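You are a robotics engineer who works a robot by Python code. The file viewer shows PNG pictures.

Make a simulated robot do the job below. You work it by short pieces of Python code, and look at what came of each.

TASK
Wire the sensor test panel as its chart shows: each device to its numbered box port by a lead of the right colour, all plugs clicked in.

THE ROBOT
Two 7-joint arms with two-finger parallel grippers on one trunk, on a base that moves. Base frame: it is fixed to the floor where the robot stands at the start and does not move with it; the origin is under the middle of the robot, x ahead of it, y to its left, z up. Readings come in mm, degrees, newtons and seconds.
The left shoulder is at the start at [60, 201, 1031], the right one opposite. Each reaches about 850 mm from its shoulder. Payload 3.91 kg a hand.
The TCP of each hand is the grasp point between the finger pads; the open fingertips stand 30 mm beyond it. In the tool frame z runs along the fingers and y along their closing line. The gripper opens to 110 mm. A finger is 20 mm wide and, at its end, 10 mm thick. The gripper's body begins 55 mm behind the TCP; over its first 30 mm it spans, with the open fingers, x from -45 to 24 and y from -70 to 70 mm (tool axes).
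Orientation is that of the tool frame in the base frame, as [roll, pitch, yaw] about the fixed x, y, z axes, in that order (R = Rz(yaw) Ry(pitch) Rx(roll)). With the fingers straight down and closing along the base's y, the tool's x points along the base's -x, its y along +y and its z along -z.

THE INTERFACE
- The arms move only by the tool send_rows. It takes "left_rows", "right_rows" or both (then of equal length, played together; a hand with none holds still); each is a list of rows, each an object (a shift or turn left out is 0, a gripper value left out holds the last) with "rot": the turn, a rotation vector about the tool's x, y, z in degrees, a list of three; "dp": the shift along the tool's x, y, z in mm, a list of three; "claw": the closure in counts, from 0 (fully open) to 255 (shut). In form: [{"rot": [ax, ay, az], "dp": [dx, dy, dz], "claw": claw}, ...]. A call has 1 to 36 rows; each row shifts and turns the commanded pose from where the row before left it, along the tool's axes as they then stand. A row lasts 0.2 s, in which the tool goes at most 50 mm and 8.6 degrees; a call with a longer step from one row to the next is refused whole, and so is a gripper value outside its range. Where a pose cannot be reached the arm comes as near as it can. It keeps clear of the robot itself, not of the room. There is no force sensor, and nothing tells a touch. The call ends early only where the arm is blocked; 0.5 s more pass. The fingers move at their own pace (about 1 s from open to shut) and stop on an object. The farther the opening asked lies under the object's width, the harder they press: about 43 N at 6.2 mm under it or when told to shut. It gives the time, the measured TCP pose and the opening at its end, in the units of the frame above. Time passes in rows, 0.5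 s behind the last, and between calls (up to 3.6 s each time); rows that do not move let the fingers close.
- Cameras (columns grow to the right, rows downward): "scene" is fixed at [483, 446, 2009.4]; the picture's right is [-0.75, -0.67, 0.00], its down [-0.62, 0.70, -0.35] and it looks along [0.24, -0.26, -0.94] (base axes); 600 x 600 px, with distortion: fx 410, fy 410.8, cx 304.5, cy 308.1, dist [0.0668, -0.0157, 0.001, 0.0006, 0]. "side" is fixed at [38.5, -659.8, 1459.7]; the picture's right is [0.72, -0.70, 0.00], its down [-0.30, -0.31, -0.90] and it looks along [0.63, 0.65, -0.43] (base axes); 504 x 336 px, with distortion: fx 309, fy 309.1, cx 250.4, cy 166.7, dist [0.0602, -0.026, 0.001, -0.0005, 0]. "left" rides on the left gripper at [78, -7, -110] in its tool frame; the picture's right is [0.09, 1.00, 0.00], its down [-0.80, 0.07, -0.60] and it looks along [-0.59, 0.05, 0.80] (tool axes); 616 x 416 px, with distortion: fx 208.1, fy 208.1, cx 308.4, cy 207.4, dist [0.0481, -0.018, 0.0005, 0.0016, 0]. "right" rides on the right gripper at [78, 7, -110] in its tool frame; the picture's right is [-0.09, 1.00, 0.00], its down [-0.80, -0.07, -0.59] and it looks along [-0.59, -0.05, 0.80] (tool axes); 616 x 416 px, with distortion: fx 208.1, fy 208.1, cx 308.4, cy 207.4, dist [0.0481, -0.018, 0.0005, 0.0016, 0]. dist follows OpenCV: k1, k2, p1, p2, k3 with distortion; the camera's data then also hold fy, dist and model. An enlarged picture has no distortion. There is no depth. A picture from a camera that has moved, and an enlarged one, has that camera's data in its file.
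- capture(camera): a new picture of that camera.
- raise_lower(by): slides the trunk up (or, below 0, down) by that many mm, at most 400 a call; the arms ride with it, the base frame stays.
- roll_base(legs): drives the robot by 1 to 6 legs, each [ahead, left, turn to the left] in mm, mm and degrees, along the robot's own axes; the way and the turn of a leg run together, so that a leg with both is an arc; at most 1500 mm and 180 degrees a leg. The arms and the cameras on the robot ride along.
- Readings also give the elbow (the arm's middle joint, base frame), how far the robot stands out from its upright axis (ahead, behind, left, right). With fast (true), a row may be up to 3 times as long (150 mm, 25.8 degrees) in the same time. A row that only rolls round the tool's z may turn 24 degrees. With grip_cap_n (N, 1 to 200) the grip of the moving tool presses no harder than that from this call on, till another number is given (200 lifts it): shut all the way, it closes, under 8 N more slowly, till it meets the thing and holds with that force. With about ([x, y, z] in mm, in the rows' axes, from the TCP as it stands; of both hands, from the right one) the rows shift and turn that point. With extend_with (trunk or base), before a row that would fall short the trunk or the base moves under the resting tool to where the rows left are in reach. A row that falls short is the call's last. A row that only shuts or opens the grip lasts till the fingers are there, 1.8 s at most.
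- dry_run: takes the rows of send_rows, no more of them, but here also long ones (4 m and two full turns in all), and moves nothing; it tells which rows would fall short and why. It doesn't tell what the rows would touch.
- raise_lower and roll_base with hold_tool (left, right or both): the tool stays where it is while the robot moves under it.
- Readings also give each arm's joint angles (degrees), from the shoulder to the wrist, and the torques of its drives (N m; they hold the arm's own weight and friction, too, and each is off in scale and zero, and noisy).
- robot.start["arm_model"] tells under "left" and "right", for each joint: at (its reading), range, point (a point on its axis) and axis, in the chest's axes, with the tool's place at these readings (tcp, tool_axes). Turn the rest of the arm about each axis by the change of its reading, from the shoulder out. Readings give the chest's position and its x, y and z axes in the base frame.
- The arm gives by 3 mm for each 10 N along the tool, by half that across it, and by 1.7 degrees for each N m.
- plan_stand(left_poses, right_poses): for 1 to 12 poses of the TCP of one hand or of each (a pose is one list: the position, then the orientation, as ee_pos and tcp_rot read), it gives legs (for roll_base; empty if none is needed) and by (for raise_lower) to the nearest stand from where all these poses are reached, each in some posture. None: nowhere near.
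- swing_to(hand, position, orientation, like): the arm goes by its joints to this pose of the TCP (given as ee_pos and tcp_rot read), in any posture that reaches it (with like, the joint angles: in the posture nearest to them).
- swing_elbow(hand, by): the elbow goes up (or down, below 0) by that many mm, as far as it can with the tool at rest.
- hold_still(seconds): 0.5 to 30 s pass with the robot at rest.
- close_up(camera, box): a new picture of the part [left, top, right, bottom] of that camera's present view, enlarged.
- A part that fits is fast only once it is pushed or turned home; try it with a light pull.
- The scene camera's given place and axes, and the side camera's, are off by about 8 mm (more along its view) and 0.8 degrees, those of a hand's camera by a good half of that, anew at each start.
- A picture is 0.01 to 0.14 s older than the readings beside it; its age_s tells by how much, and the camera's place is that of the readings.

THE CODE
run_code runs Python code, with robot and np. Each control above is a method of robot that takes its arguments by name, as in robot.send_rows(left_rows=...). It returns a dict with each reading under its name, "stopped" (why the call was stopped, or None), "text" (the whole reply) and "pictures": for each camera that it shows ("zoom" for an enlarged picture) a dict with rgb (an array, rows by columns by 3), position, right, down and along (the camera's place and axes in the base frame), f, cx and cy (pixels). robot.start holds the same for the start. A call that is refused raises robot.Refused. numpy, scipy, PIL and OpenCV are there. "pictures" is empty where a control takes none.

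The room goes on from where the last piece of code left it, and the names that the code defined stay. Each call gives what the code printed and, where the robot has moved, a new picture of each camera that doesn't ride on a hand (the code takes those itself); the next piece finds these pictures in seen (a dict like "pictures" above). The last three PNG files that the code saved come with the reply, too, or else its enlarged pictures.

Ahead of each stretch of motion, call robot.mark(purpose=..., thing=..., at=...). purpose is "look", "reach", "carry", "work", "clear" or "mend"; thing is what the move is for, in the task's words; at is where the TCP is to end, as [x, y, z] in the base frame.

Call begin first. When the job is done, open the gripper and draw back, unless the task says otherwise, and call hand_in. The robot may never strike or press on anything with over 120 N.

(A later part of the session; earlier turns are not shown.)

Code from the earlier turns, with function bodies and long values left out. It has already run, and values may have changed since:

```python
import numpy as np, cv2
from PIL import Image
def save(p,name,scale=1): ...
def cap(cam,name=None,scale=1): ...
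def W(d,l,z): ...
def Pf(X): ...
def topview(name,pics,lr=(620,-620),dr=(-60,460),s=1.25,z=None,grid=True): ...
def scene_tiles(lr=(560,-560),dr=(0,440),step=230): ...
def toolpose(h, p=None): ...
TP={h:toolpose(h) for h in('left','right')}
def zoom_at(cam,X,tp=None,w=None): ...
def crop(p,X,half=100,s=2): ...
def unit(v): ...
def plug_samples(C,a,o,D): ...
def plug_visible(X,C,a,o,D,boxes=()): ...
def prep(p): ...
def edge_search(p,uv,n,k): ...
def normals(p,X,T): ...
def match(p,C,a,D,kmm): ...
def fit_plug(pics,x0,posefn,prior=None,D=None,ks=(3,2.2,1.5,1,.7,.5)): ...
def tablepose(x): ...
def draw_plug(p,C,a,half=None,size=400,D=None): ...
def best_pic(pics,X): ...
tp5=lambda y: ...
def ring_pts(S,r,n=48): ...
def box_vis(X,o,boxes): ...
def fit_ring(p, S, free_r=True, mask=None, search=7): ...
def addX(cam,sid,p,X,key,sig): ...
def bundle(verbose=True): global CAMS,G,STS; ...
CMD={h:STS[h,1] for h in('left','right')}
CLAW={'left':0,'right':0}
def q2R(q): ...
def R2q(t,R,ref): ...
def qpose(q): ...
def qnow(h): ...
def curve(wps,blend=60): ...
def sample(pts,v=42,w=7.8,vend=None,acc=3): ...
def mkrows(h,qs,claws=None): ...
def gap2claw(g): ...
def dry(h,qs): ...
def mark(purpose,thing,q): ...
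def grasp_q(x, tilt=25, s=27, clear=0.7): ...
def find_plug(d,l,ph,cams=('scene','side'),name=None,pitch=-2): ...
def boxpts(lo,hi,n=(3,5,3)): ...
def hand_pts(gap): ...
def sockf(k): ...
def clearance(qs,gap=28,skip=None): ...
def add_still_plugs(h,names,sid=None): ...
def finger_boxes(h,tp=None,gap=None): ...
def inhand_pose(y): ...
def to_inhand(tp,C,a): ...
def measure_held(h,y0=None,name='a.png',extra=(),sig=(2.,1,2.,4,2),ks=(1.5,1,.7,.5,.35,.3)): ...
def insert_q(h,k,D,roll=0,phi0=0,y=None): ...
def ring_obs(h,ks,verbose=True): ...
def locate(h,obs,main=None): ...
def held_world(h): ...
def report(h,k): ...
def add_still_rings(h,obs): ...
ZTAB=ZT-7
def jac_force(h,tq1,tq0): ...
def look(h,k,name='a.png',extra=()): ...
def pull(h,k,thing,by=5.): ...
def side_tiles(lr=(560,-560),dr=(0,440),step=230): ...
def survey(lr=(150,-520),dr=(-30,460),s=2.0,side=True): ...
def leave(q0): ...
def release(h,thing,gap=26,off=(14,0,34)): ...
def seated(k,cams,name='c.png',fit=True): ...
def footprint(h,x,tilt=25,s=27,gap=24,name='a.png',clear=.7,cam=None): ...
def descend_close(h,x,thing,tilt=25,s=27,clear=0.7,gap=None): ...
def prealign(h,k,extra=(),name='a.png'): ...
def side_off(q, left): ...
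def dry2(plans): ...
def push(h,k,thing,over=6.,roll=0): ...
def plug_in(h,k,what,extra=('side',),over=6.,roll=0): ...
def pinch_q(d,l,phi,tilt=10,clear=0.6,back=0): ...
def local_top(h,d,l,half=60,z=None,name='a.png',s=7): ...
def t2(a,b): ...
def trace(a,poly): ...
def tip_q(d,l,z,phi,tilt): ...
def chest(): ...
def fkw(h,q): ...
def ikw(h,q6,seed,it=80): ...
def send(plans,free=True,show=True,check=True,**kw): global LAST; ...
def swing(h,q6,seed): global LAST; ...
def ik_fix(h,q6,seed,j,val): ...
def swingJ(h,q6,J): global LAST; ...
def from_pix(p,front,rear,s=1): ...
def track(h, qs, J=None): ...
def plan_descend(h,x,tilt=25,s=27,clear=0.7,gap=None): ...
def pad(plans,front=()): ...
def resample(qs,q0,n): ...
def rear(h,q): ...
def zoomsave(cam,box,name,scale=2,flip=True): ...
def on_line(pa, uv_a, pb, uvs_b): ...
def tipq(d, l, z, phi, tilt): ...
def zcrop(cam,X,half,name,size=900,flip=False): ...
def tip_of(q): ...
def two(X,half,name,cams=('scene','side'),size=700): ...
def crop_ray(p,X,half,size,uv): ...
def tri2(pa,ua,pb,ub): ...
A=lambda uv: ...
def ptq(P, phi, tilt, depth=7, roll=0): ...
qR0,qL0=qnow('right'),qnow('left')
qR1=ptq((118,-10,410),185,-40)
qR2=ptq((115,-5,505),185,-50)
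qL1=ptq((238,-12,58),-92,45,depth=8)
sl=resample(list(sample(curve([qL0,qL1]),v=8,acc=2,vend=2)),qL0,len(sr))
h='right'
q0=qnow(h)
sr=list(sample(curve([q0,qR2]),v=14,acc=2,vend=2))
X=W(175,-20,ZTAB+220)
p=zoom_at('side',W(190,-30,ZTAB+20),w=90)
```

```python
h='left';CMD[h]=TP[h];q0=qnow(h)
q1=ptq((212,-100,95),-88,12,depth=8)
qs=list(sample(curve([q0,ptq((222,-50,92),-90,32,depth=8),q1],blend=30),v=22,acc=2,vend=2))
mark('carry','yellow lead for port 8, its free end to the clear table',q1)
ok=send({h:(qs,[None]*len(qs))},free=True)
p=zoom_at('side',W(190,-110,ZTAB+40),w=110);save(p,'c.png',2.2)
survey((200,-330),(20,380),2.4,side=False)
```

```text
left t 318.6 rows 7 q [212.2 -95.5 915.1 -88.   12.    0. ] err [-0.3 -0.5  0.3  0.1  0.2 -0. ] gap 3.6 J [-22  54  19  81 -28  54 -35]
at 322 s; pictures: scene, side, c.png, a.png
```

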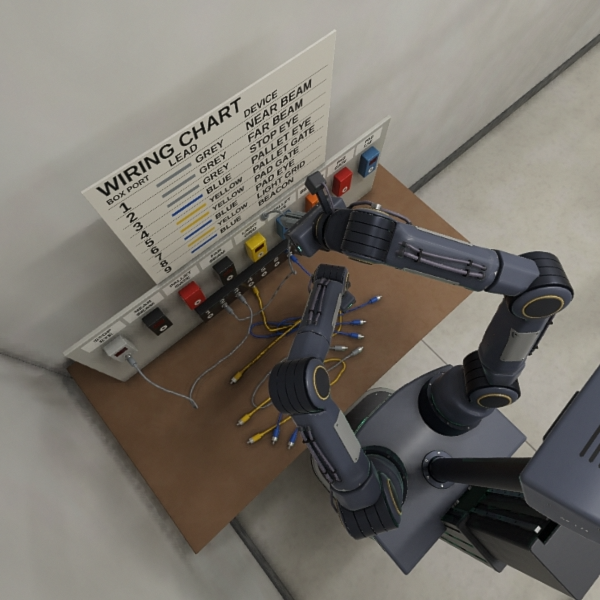

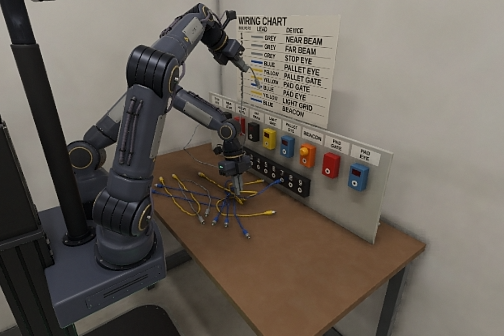

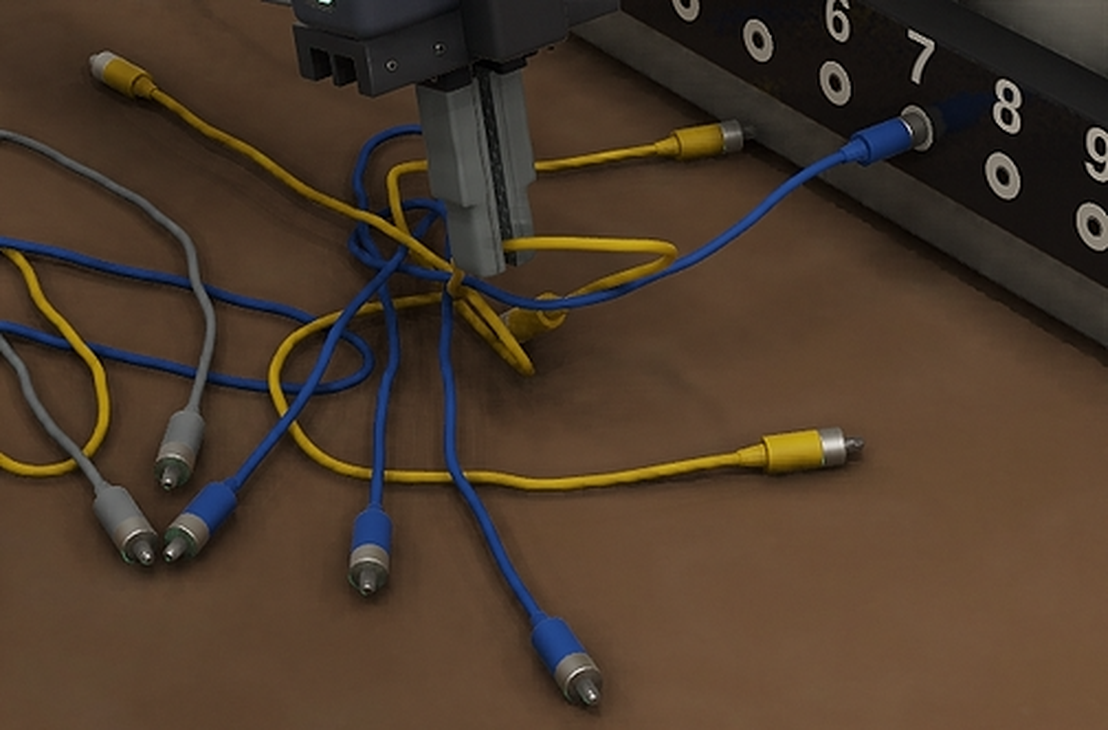

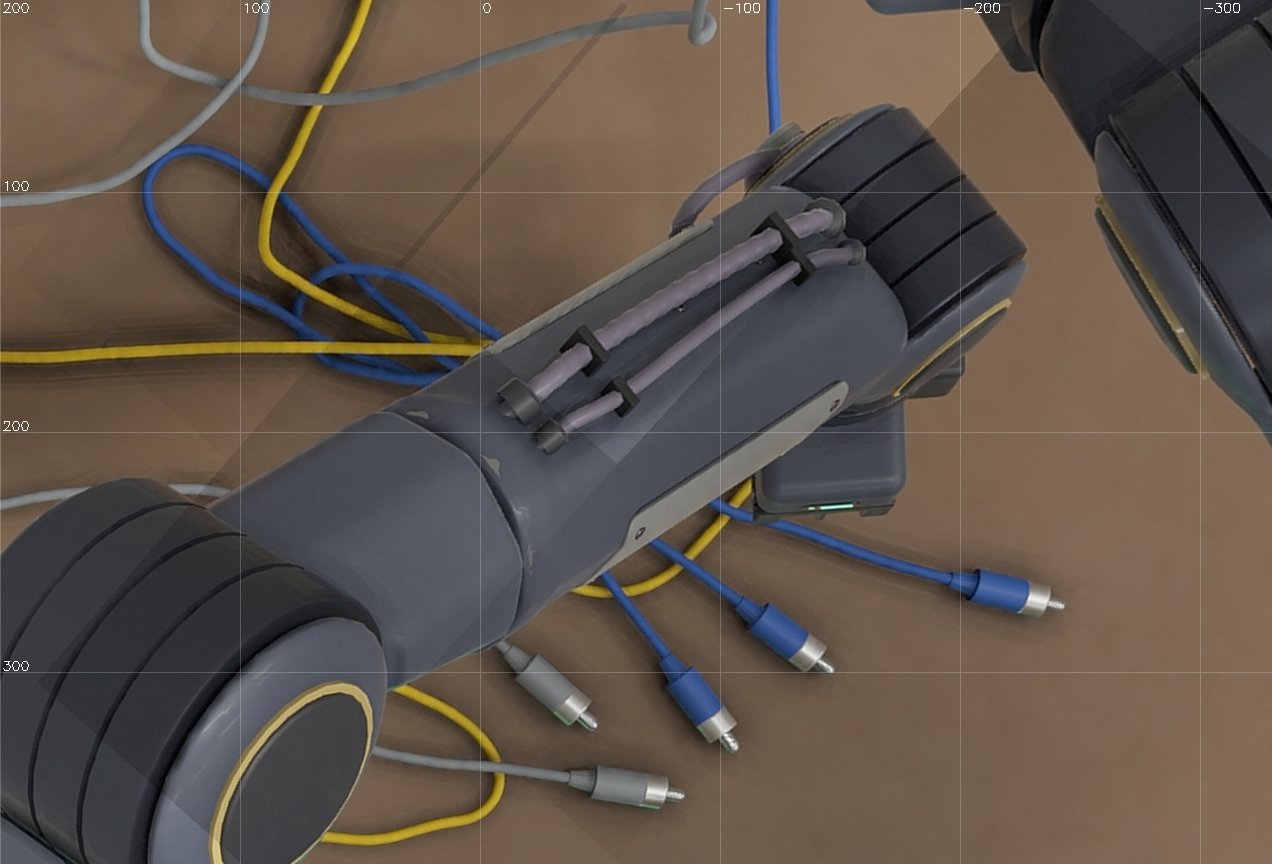

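```python
CMD[h]=TP[h];q0=qnow(h)
q1=ptq((222,-215,125),-95,15,depth=8)
qs=list(sample(curve([q0,q1]),v=20,acc=2,vend=2))
mark('carry','yellow lead for port 8, its free end to the clear table',q1)
ok=send({h:(qs,[None]*len(qs))},free=True)
p=zoom_at('side',W(190,-110,ZTAB+40),w=110);save(p,'c.png',2.2)
p=cap('left','a.png',1.6)
```

```text
left t 324.3 rows 7 q [ 221.5 -209.4  944.8  -95.    15.     0. ] err [ 0.1 -1.  -1.4 -0.  -0.1  0.1] gap 3.6 J [-33  65  23  62 -26  63 -37]
at 325 s; pictures: scene, side, c.png, a.png
```

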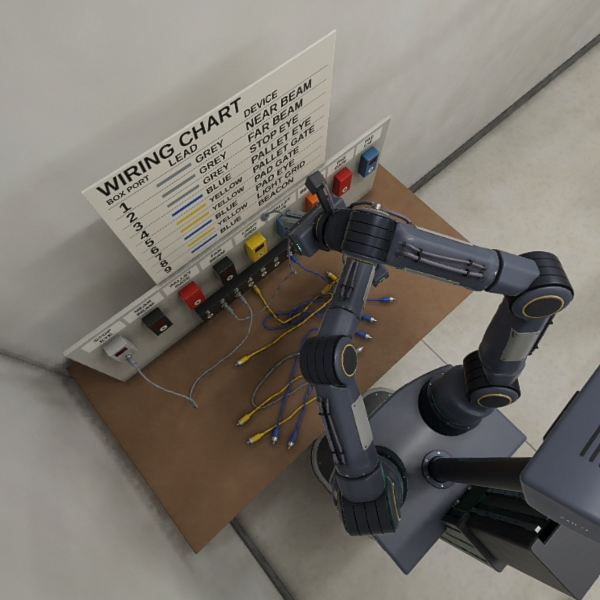

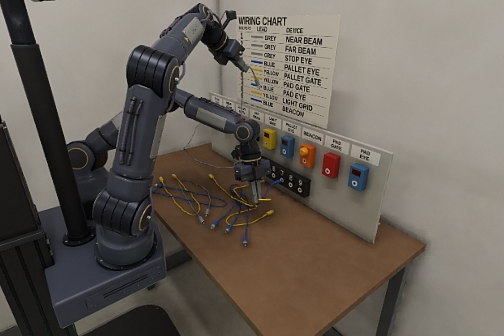

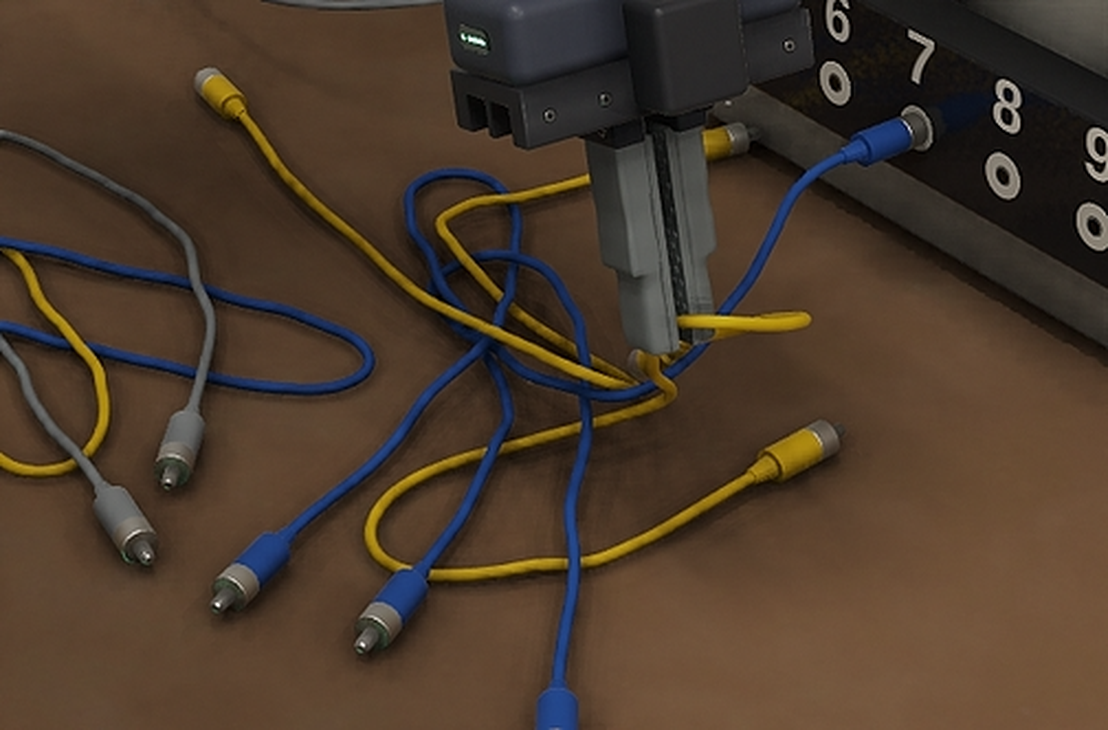

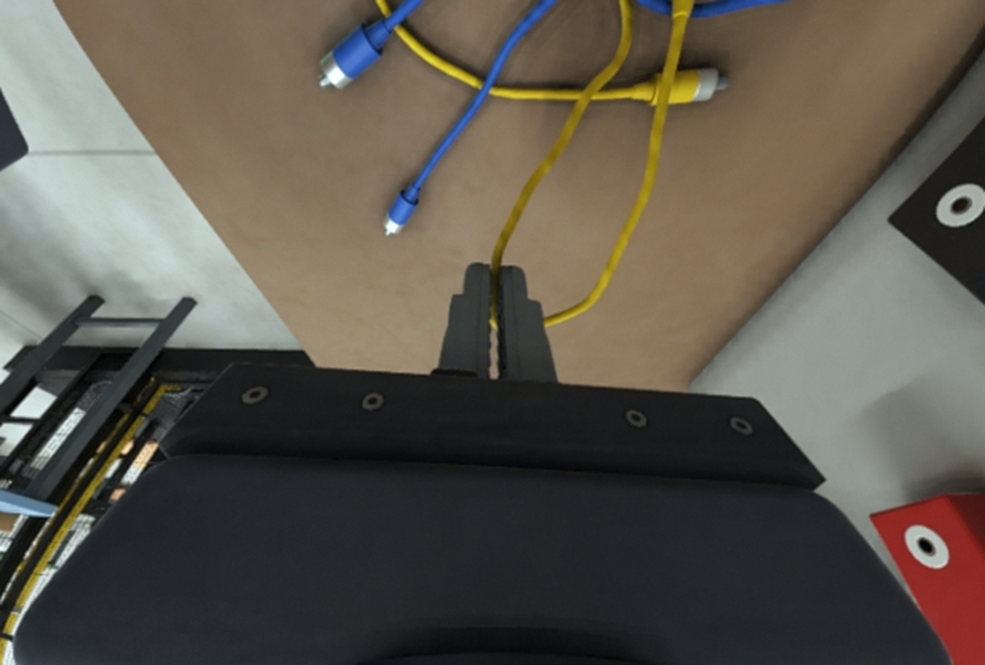

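```python
Xj=W(180,-120,ZTAB+55)
zcrop('side',Xj,50,'a.png')
zoomsave('left',[330,0,480,100],'b.png',2)
topview('c.png',scene_tiles((250,-300),(-20,380)),lr=(250,-300),dr=(-20,380),s=2.4)
```

```text
at 325 s; pictures: a.png, b.png, c.png
```

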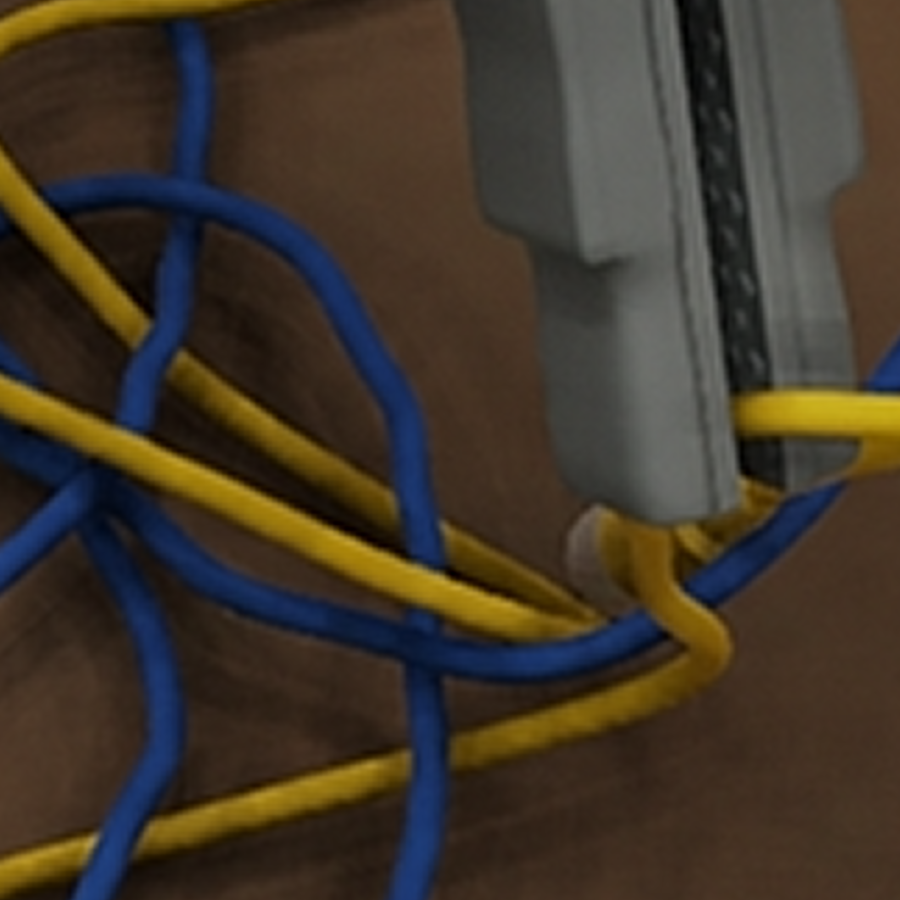

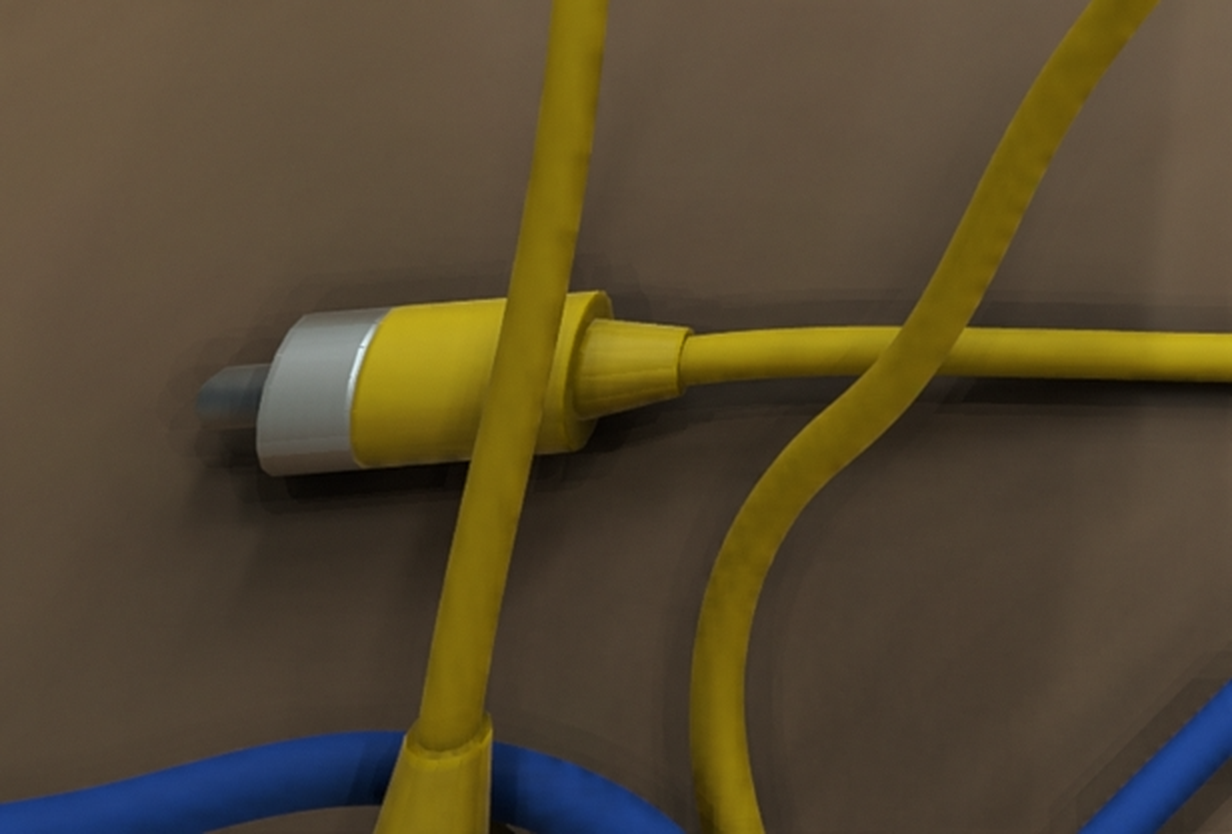

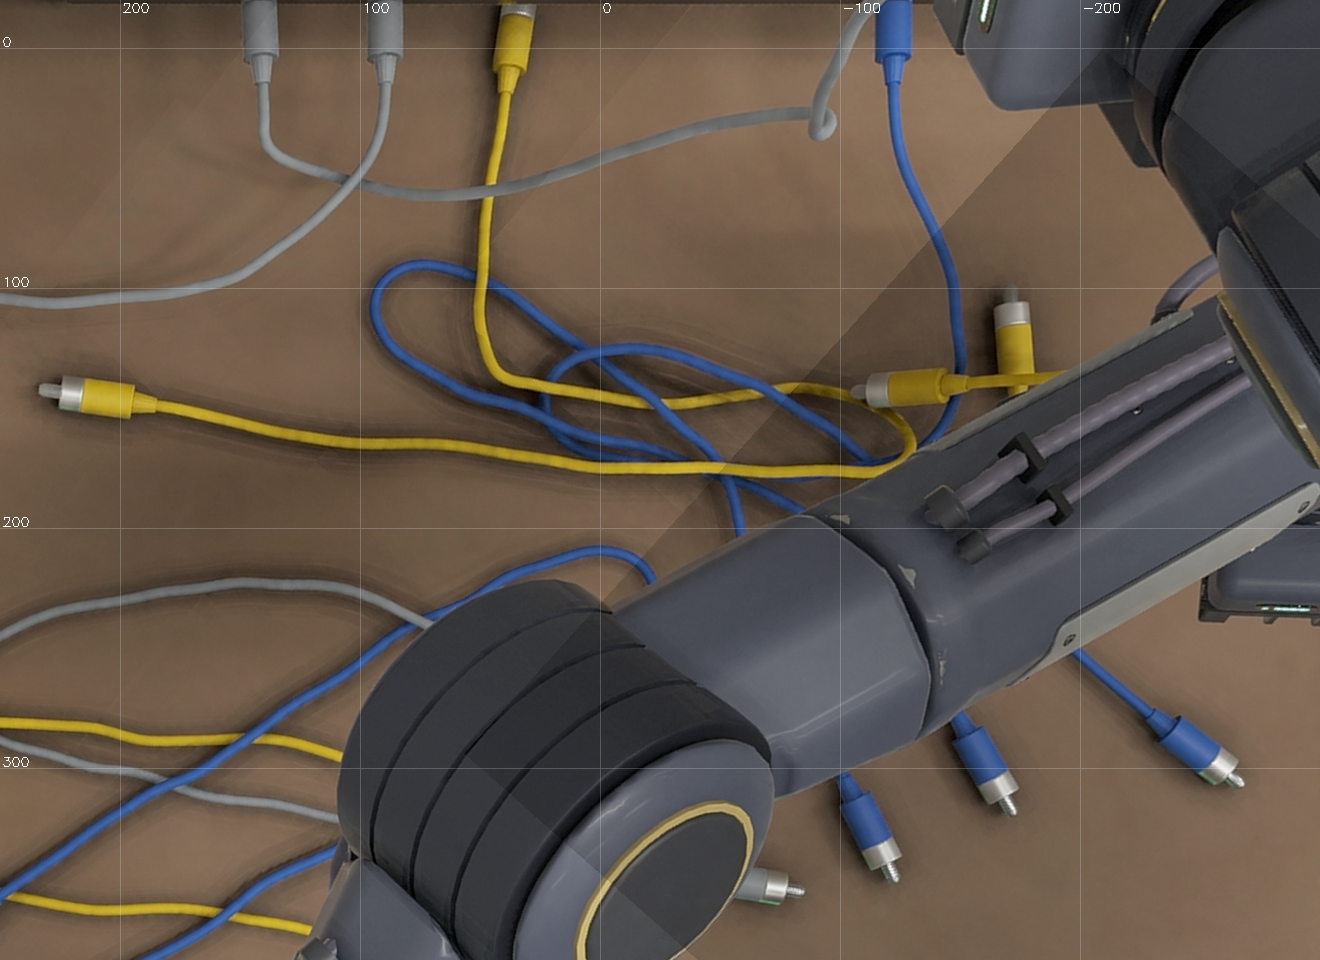

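```python
CMD[h]=TP[h];q0=qnow(h)
q1=ptq((222,-265,205),-100,30,depth=8)
qs=list(sample(curve([q0,ptq((212,-215,190),-96,22,depth=8),q1],blend=30),v=22,acc=2,vend=2))
print(dry(h,qs))
mark('carry','yellow lead for port 8, its free end to the clear table',q1)
ok=send({h:(qs,[None]*len(qs))},free=True)
p=zoom_at('side',W(200,-170,ZTAB+80),w=130);save(p,'c.png',2.2)
```

```text
every row is in reach
left t 326.6 rows 6 q [ 220.1 -254.3 1022.7 -100.    30.     0. ] err [-0.5 -0.6  0.6  0.  -0.1 -0.1] gap 3.6 J [-31  64  31  53 -20  64 -46]
at 327 s; pictures: scene, side, c.png
```

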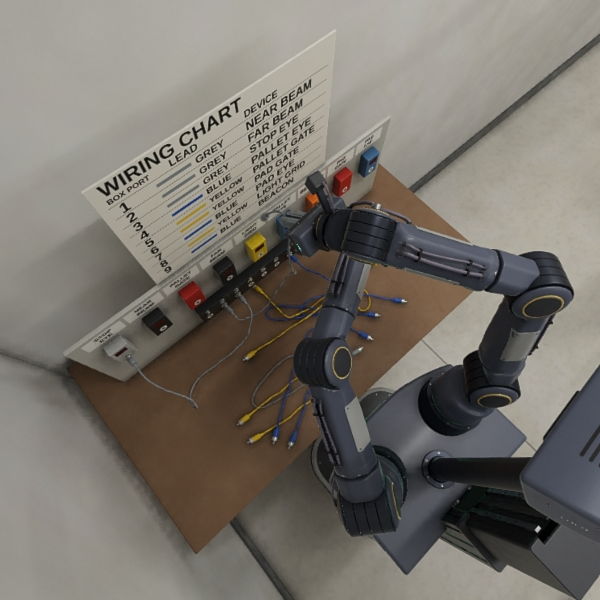

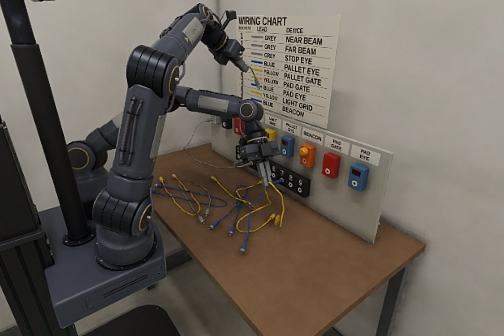

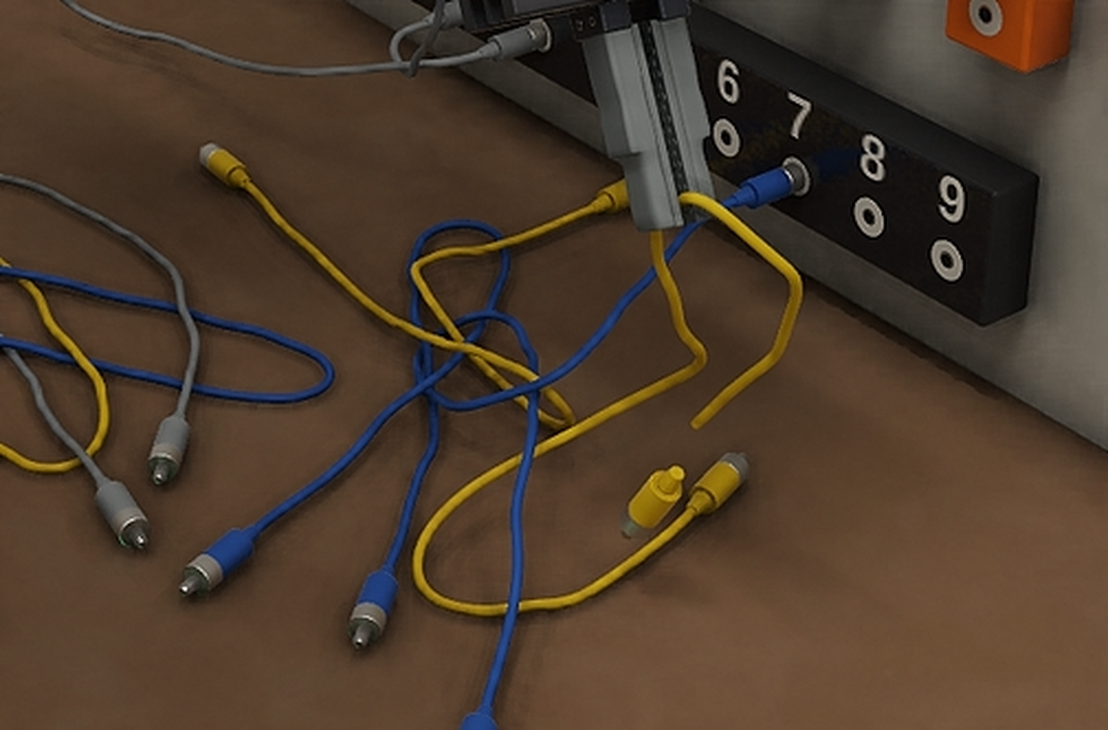

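```python
p=zoom_at('side',W(200,-220,ZTAB+80),w=130);save(p,'c.png',2.2)
p=cap('left','a.png',1.6)
```

```text
at 332 s; pictures: c.png, a.png
```

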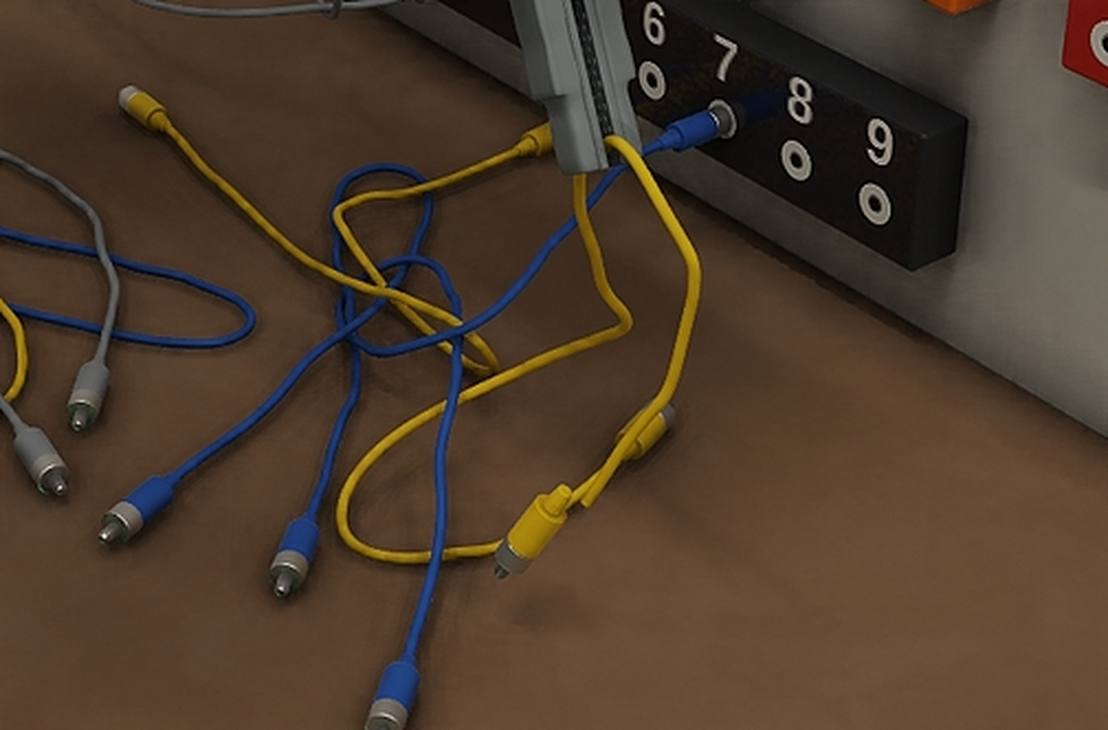

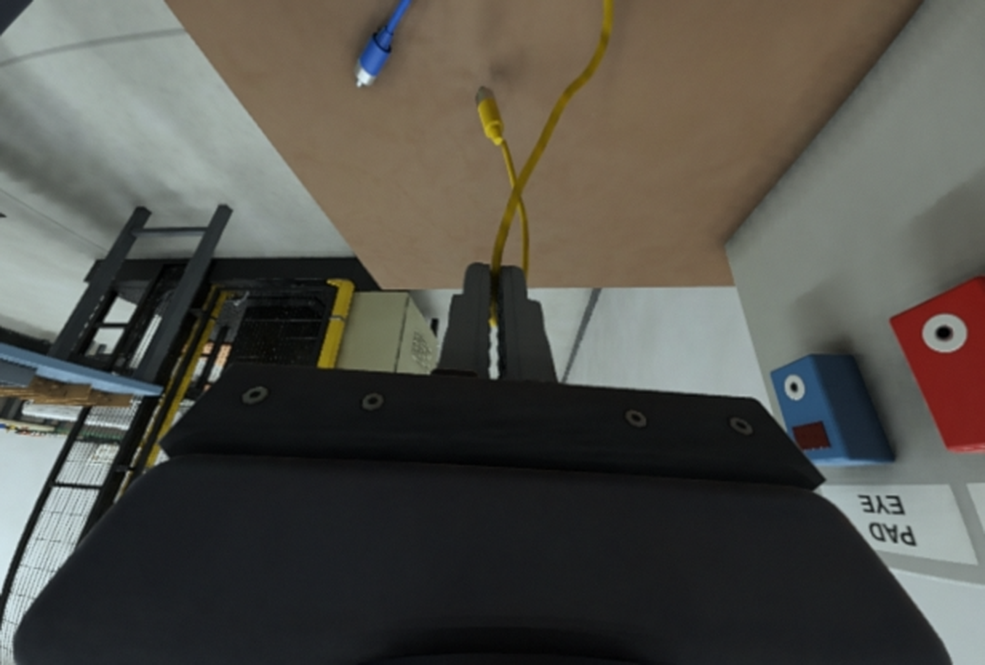

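```python
CMD[h]=TP[h];q0=qnow(h)
qd=ptq((180,-292,16),-88,20,depth=8)
wp=[q0,ptq((225,-325,185),-100,38,depth=8),ptq((205,-318,95),-95,32,depth=8),qd]
qs=list(sample(curve(wp,blend=[25,40]),v=24,acc=2,vend=3))
up=list(sample(curve([qd,qd+[0,12,40,0,0,0],[250,-170,960,-50,15,0]],blend=25),v=36,acc=2,vend=3))
allq=qs+[qd]+up;cl=[None]*len(qs)+[gap2claw(26)]+[None]*len(up)
print(len(allq),dry(h,allq),np.round(track(h,qs)[[3,-1]]),clearance(allq,26))
```

```text
21 every row is in reach [[-33.  74.  33.  48. -19.  56. -47.]
 [-36.  87.  20.  39. -25.  57. -37.]] {'fing-panel': (149.8, 11), 'fing-table': (4.8, 12), 'dome': (102.6, 14), 'plugs': (110.8, 11), 'body-panel': (110.1, 11), 'body-table': (79.5, 11)}
at 337 s; pictures: scene, side
```

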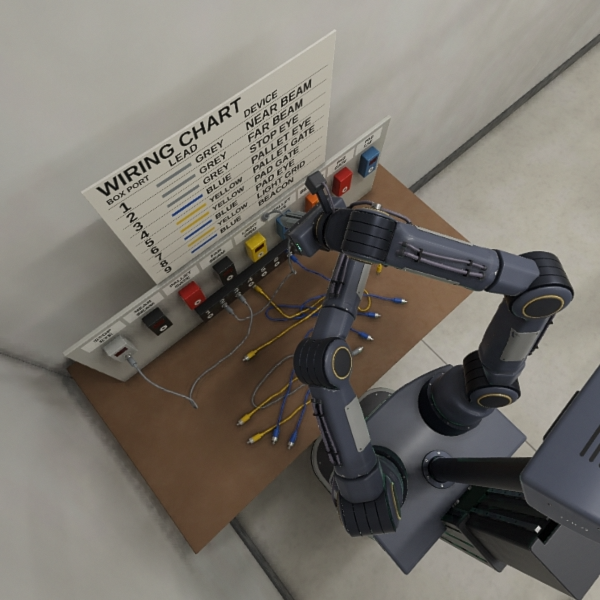

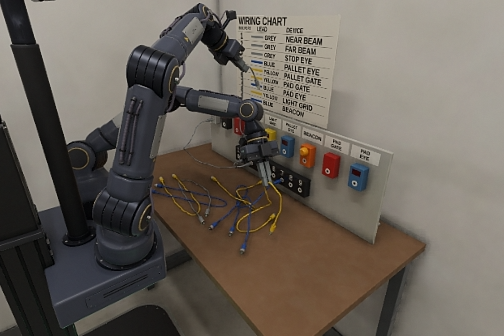

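```python
mark('carry','yellow lead for LIGHT GRID, its end laid on the clear table',qd)
ok=send({h:(qs,[None]*len(qs))},free=True)
p=zoom_at('side',W(200,-220,ZTAB+20),w=130);save(p,'c.png',2.2)
```

```text
left t 340.1 rows 12 q [ 180.3 -284.6  835.2  -88.    20.     0. ] err [-0.7  0.9  1.4 -0.  -0.  -0. ] gap 3.6 J [-35  86  21  40 -26  57 -36]
at 341 s; pictures: scene, side, c.png
```

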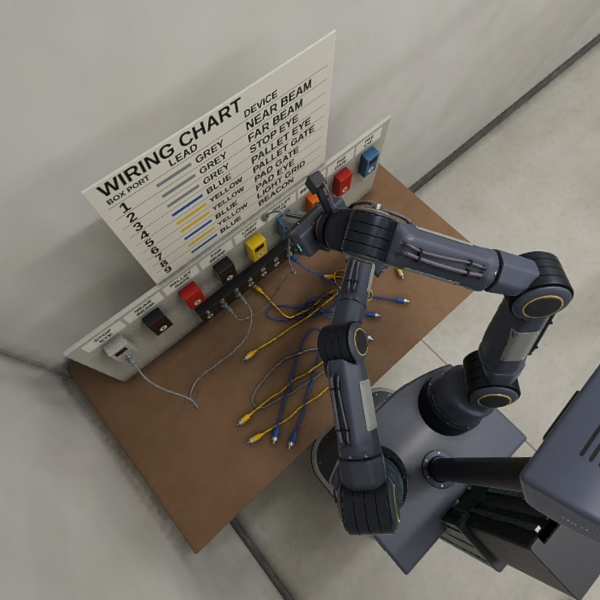

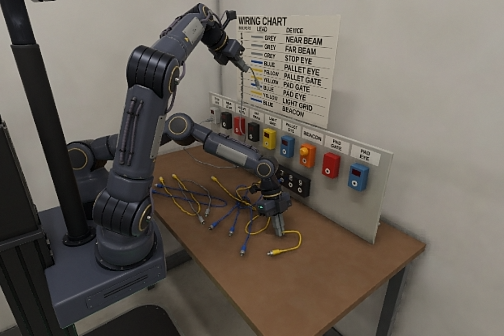

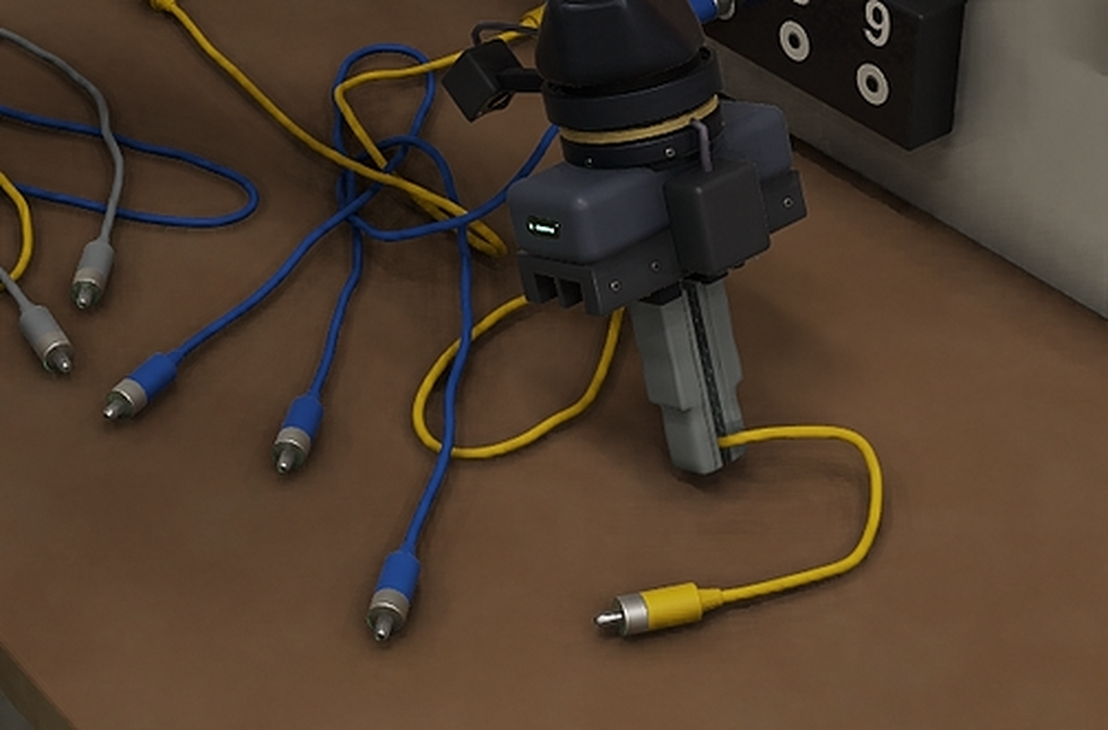

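```python
Xg=W(75,-8,ZTAB+450)
pa=zcrop('scene',Xg,70,'a.png');pb=zcrop('side',Xg,90,'b.png');p=cap('right','c.png',1.5)
```

```text
at 347 s; pictures: a.png, b.png, c.png
```

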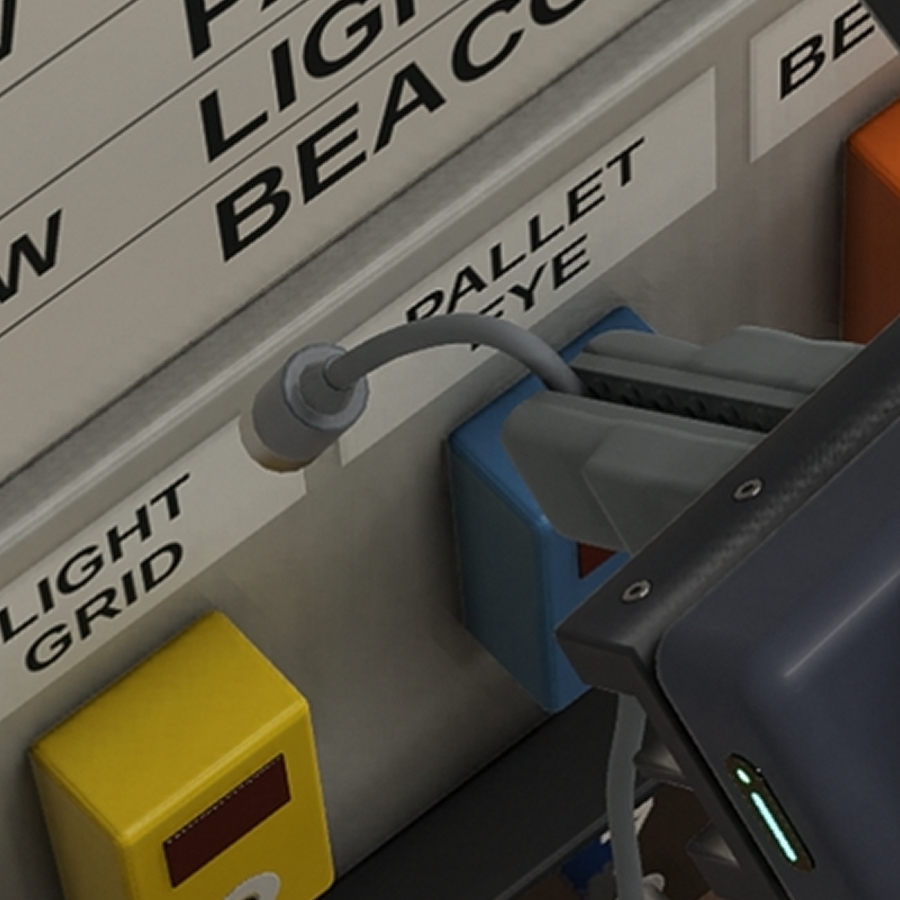

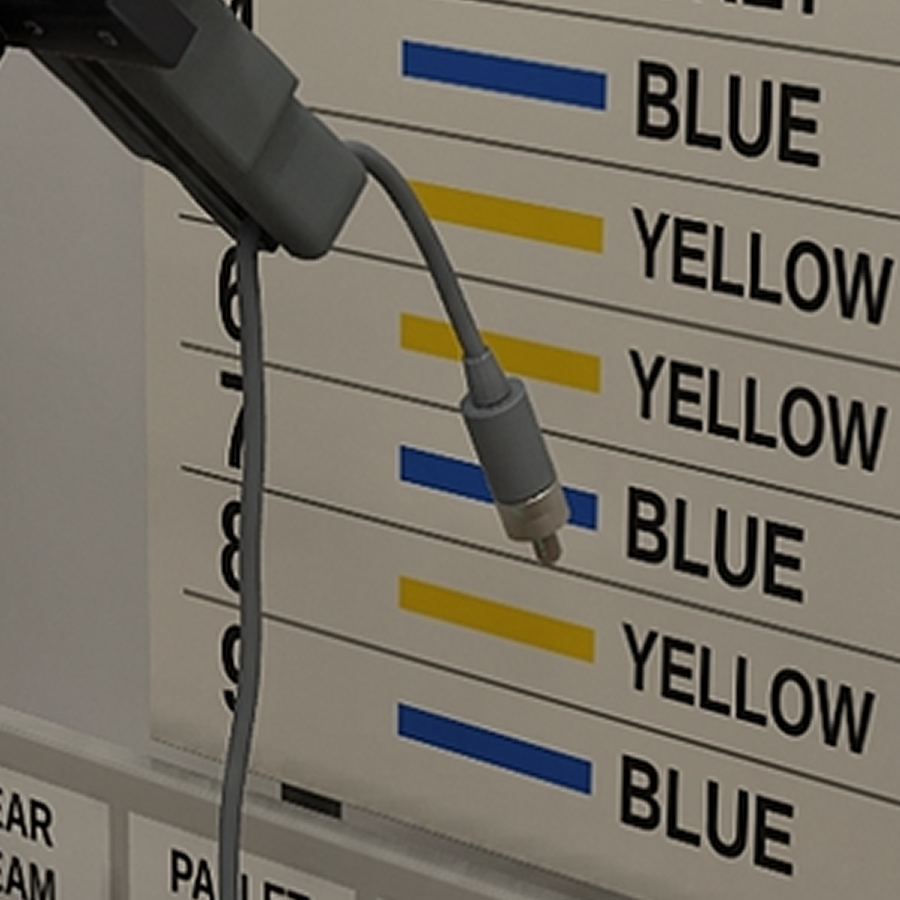

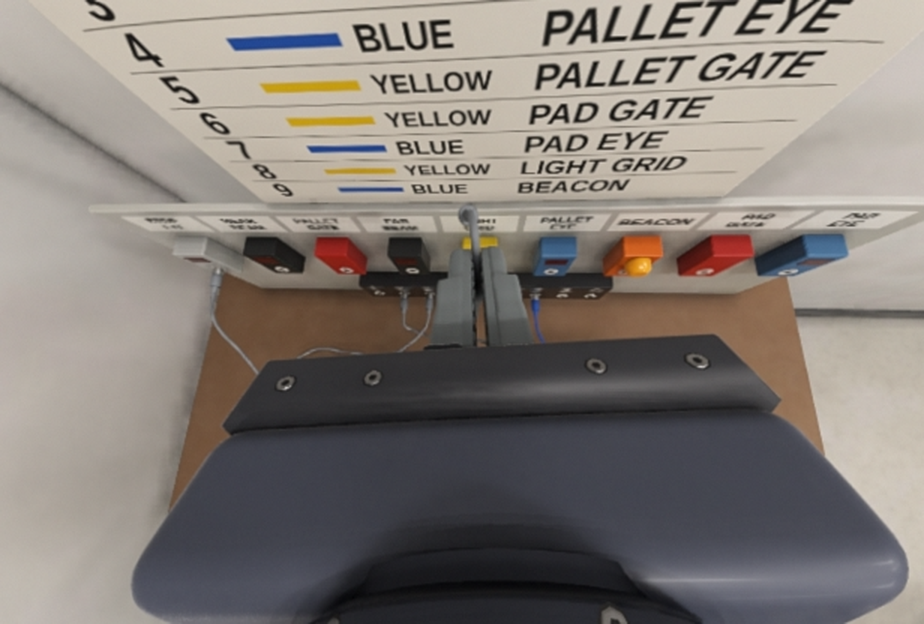

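```python
def air_plug(C0,a0,cams,name='a.png',ks=(3,2.2,1.5,1,.7,.5)):
    e1=unit(np.cross(a0,[0.3,0.9,0.1]));e2=np.cross(a0,e1)
    f=lambda y:(C0+y[:3],unit(a0+np.radians(y[3])*e1+np.radians(y[4])*e2))
    ps=[zoom_at(c,C0-a0*14,TP.get(c)) for c in cams]
    y,q=fit_plug(ps,np.zeros(5),f,prior=lambda y:y/np.array([8,8,8,15,15.]),ks=ks)
    C,a=f(y);print('air plug',np.round(Pf(C)-[0,0,ZTAB],1),np.round(Pf(C+a*100)-Pf(C),1),np.round(y,1),q)
    if name: Image.fromarray(np.hstack([draw_plug(p,C,a) for p in ps])).save(name)
    return C,a
P1=tri2(pa,crop_ray(pa,Xg,70,900,(322,383)),pb,crop_ray(pb,Xg,90,900,(492,398)))
P2=tri2(pa,crop_ray(pa,Xg,70,900,(280,435)),pb,crop_ray(pb,Xg,90,900,(537,525)))
print(Pf(P1)-[0,0,ZTAB],Pf(P2)-[0,0,ZTAB],np.linalg.norm(P2-P1))
Cg,ag=air_plug(P2,unit(P2-P1),('scene','side','right'))
def air_q(C,a,zdir,y=(-17.4,0,35.4,25,0),phi0=0):
    # TCP pose that holds the plug (C,a) as y in the hand, the fingers pointing as near to zdir as can be
    c_,a_=inhand_pose(np.array(y,float));yy=unit(np.cross(zdir,-a));
    A=np.stack([a_,[0,1.,0],np.cross(a_,[0,1.,0])],1);B=np.stack([a,yy,np.cross(a,yy)],1);R=B@A.T
    assert R[:,2]@zdir>0
    return R2q(C-R@c_,R,phi0),R
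zd=unit(W(0,-100,0)-W(20,0,0))
qh,Rh=air_q(Cg,ag,zd,phi0=90);print(qh)
```

```text
[ 56.5    1.78 456.91] [ 44.03   2.82 429.51] 30.11606094484489
air plug [ 44.1   2.4 430.5] [-43.7   1.9 -89.9] [-0.1 -0.4  1.   1.6  0.5] {'n': 230, 'med': 0.40961690718694393, 'good': 177}
[  61.63   26.18 1255.55   53.13  -57.21  -53.05]
at 352 s; pictures: a.png
```

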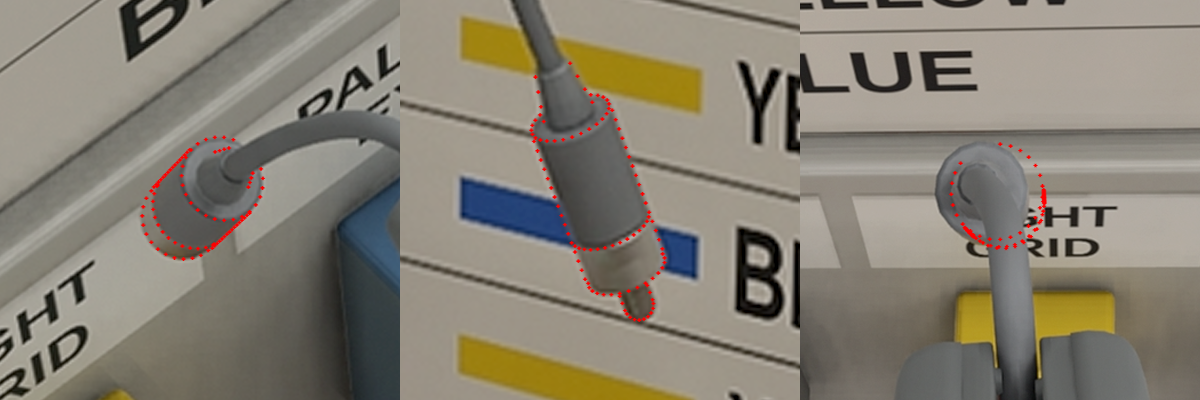

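```python
from scipy.spatial import cKDTree
from scipy.spatial.transform import Slerp
hp=hand_pts(26);print(type(hp),[np.shape(x) for x in (hp if isinstance(hp,(list,tuple)) else hp.values() if isinstance(hp,dict) else [hp])])
def hpts(q,gap):
    hp=hand_pts(gap);P=np.vstack(list(hp.values()) if isinstance(hp,dict) else hp) if not isinstance(hp,np.ndarray) else hp
    t,R=qpose(q);return t+P@R.T
def handgap(ql,qr,gl=26,gr=4): return cKDTree(hpts(qr,gr)).query(hpts(ql,gl))[0].min()
h='left';CMD[h]=TP[h];q0=qnow(h);qR=qnow('right')
for dd in (0,10,20):
    zd=unit(W(0,-100,0)-W(dd,0,0));qh,Rh=air_q(Cg,ag,zd,phi0=90);qpre=qh.copy();qpre[:3]=Pf(W(*qh[:3])-Rh[:,2]*45)
    print(dd,np.round(qh),round(handgap(qh,qR),1),'min d',round(min(Pf(x)[0] for x in hpts(qh,26)),1))
zd=unit(W(0,-100,0)-W(5,0,0));qh,Rh=air_q(Cg,ag,zd,phi0=90);qpre=qh.copy();qpre[:3]=Pf(W(*qh[:3])-Rh[:,2]*45)
wp=[q0,q0+[0,12,45,0,0,0],[285,-110,965,-50,5,-8],[270,110,1080,5,-25,-28],qpre+[40,50,-10,-8,5,5],qpre]
qs=[q0]+list(sample(curve(wp,blend=[25,80,80,30])));print(len(qs),dry(h,qs+[qh])[:300]);print(np.round(track(h,qs+[qh])[::4]),np.round(track(h,qs+[qh])[-1]))
print(min(handgap(q,qR) for q in qs))
```

```text
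<class 'tuple'> [(80, 3), (278, 3)]
0 [  58.   27. 1257.   48.  -54.  -48.] 26.9 min d -4.5
10 [  60.   26. 1257.   51.  -56.  -50.] 22.7 min d 2.6
20 [  62.   26. 1256.   53.  -57.  -53.] 20.0 min d 10.1
27 every row is in reach
[[-35.  87.  21.  39. -26.  57. -37.]
 [-35.  66.  17.  64. -24.  56. -17.]
 [-32.  45.  12.  85. -15.  63.   5.]
 [-21.  34.   9.  87.  -1.  77.  14.]
 [-10.  26.   4.  83.  13.  88.  24.]
 [ -5.  30.   1.  62.  30.  97.  47.]
 [ -6.  36.  -0.  43.  43.  86.  75.]] [-12.  40.  -1.  46.  44.  72.  79.]
47.742912646168186
at 356 s; pictures: scene, side
```

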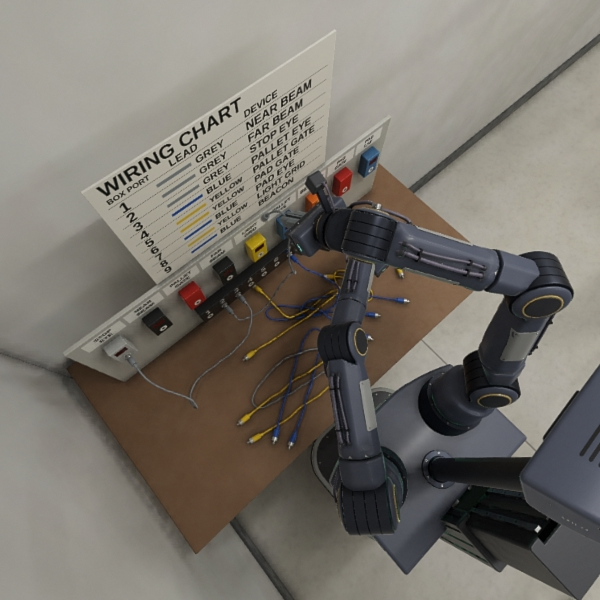

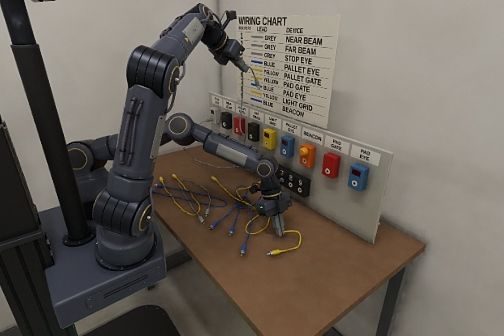

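```python
zd=unit(W(0,-100,0)-W(12,0,0));qh,Rh=air_q(Cg,ag,zd,phi0=90);qpre=qh.copy();qpre[:3]=Pf(W(*qh[:3])-Rh[:,2]*45)
wp=[q0,q0+[0,12,45,0,0,0],[285,-110,965,-50,5,-8],[270,110,1080,5,-25,-28],qpre+[40,50,-10,-8,5,5],qpre]
qs=[q0]+list(sample(curve(wp,blend=[25,80,80,30])))
mark('reach','grey lead of port 2, plug for FAR BEAM',qpre)
ok=send({h:(qs,[gap2claw(28)]+[None]*(len(qs)-1))},free=True,grip_cap_n=200);CLAW[h]=gap2claw(28)
Cg,ag=air_plug(Cg,ag,('left','side'),name='a.png')
p=cap('left','b.png',1.6)
```

```text
left t 363.0 rows 27 q [  72.7   66.6 1272.2   51.2  -55.9  -51. ] err [ 0.6  0.4 -1.1  0.2 -0.1  0.3] gap 28.6 J [-9 33 -1 52 46 71 78]
air plug [ 43.5   3.7 431.4] [-44.4   3.4 -89.5] [ 0.7  1.2  0.8  0.3 -1. ] {'n': 202, 'med': 0.6261821086482406, 'good': 145}
at 363 s; pictures: scene, side, a.png, b.png
```

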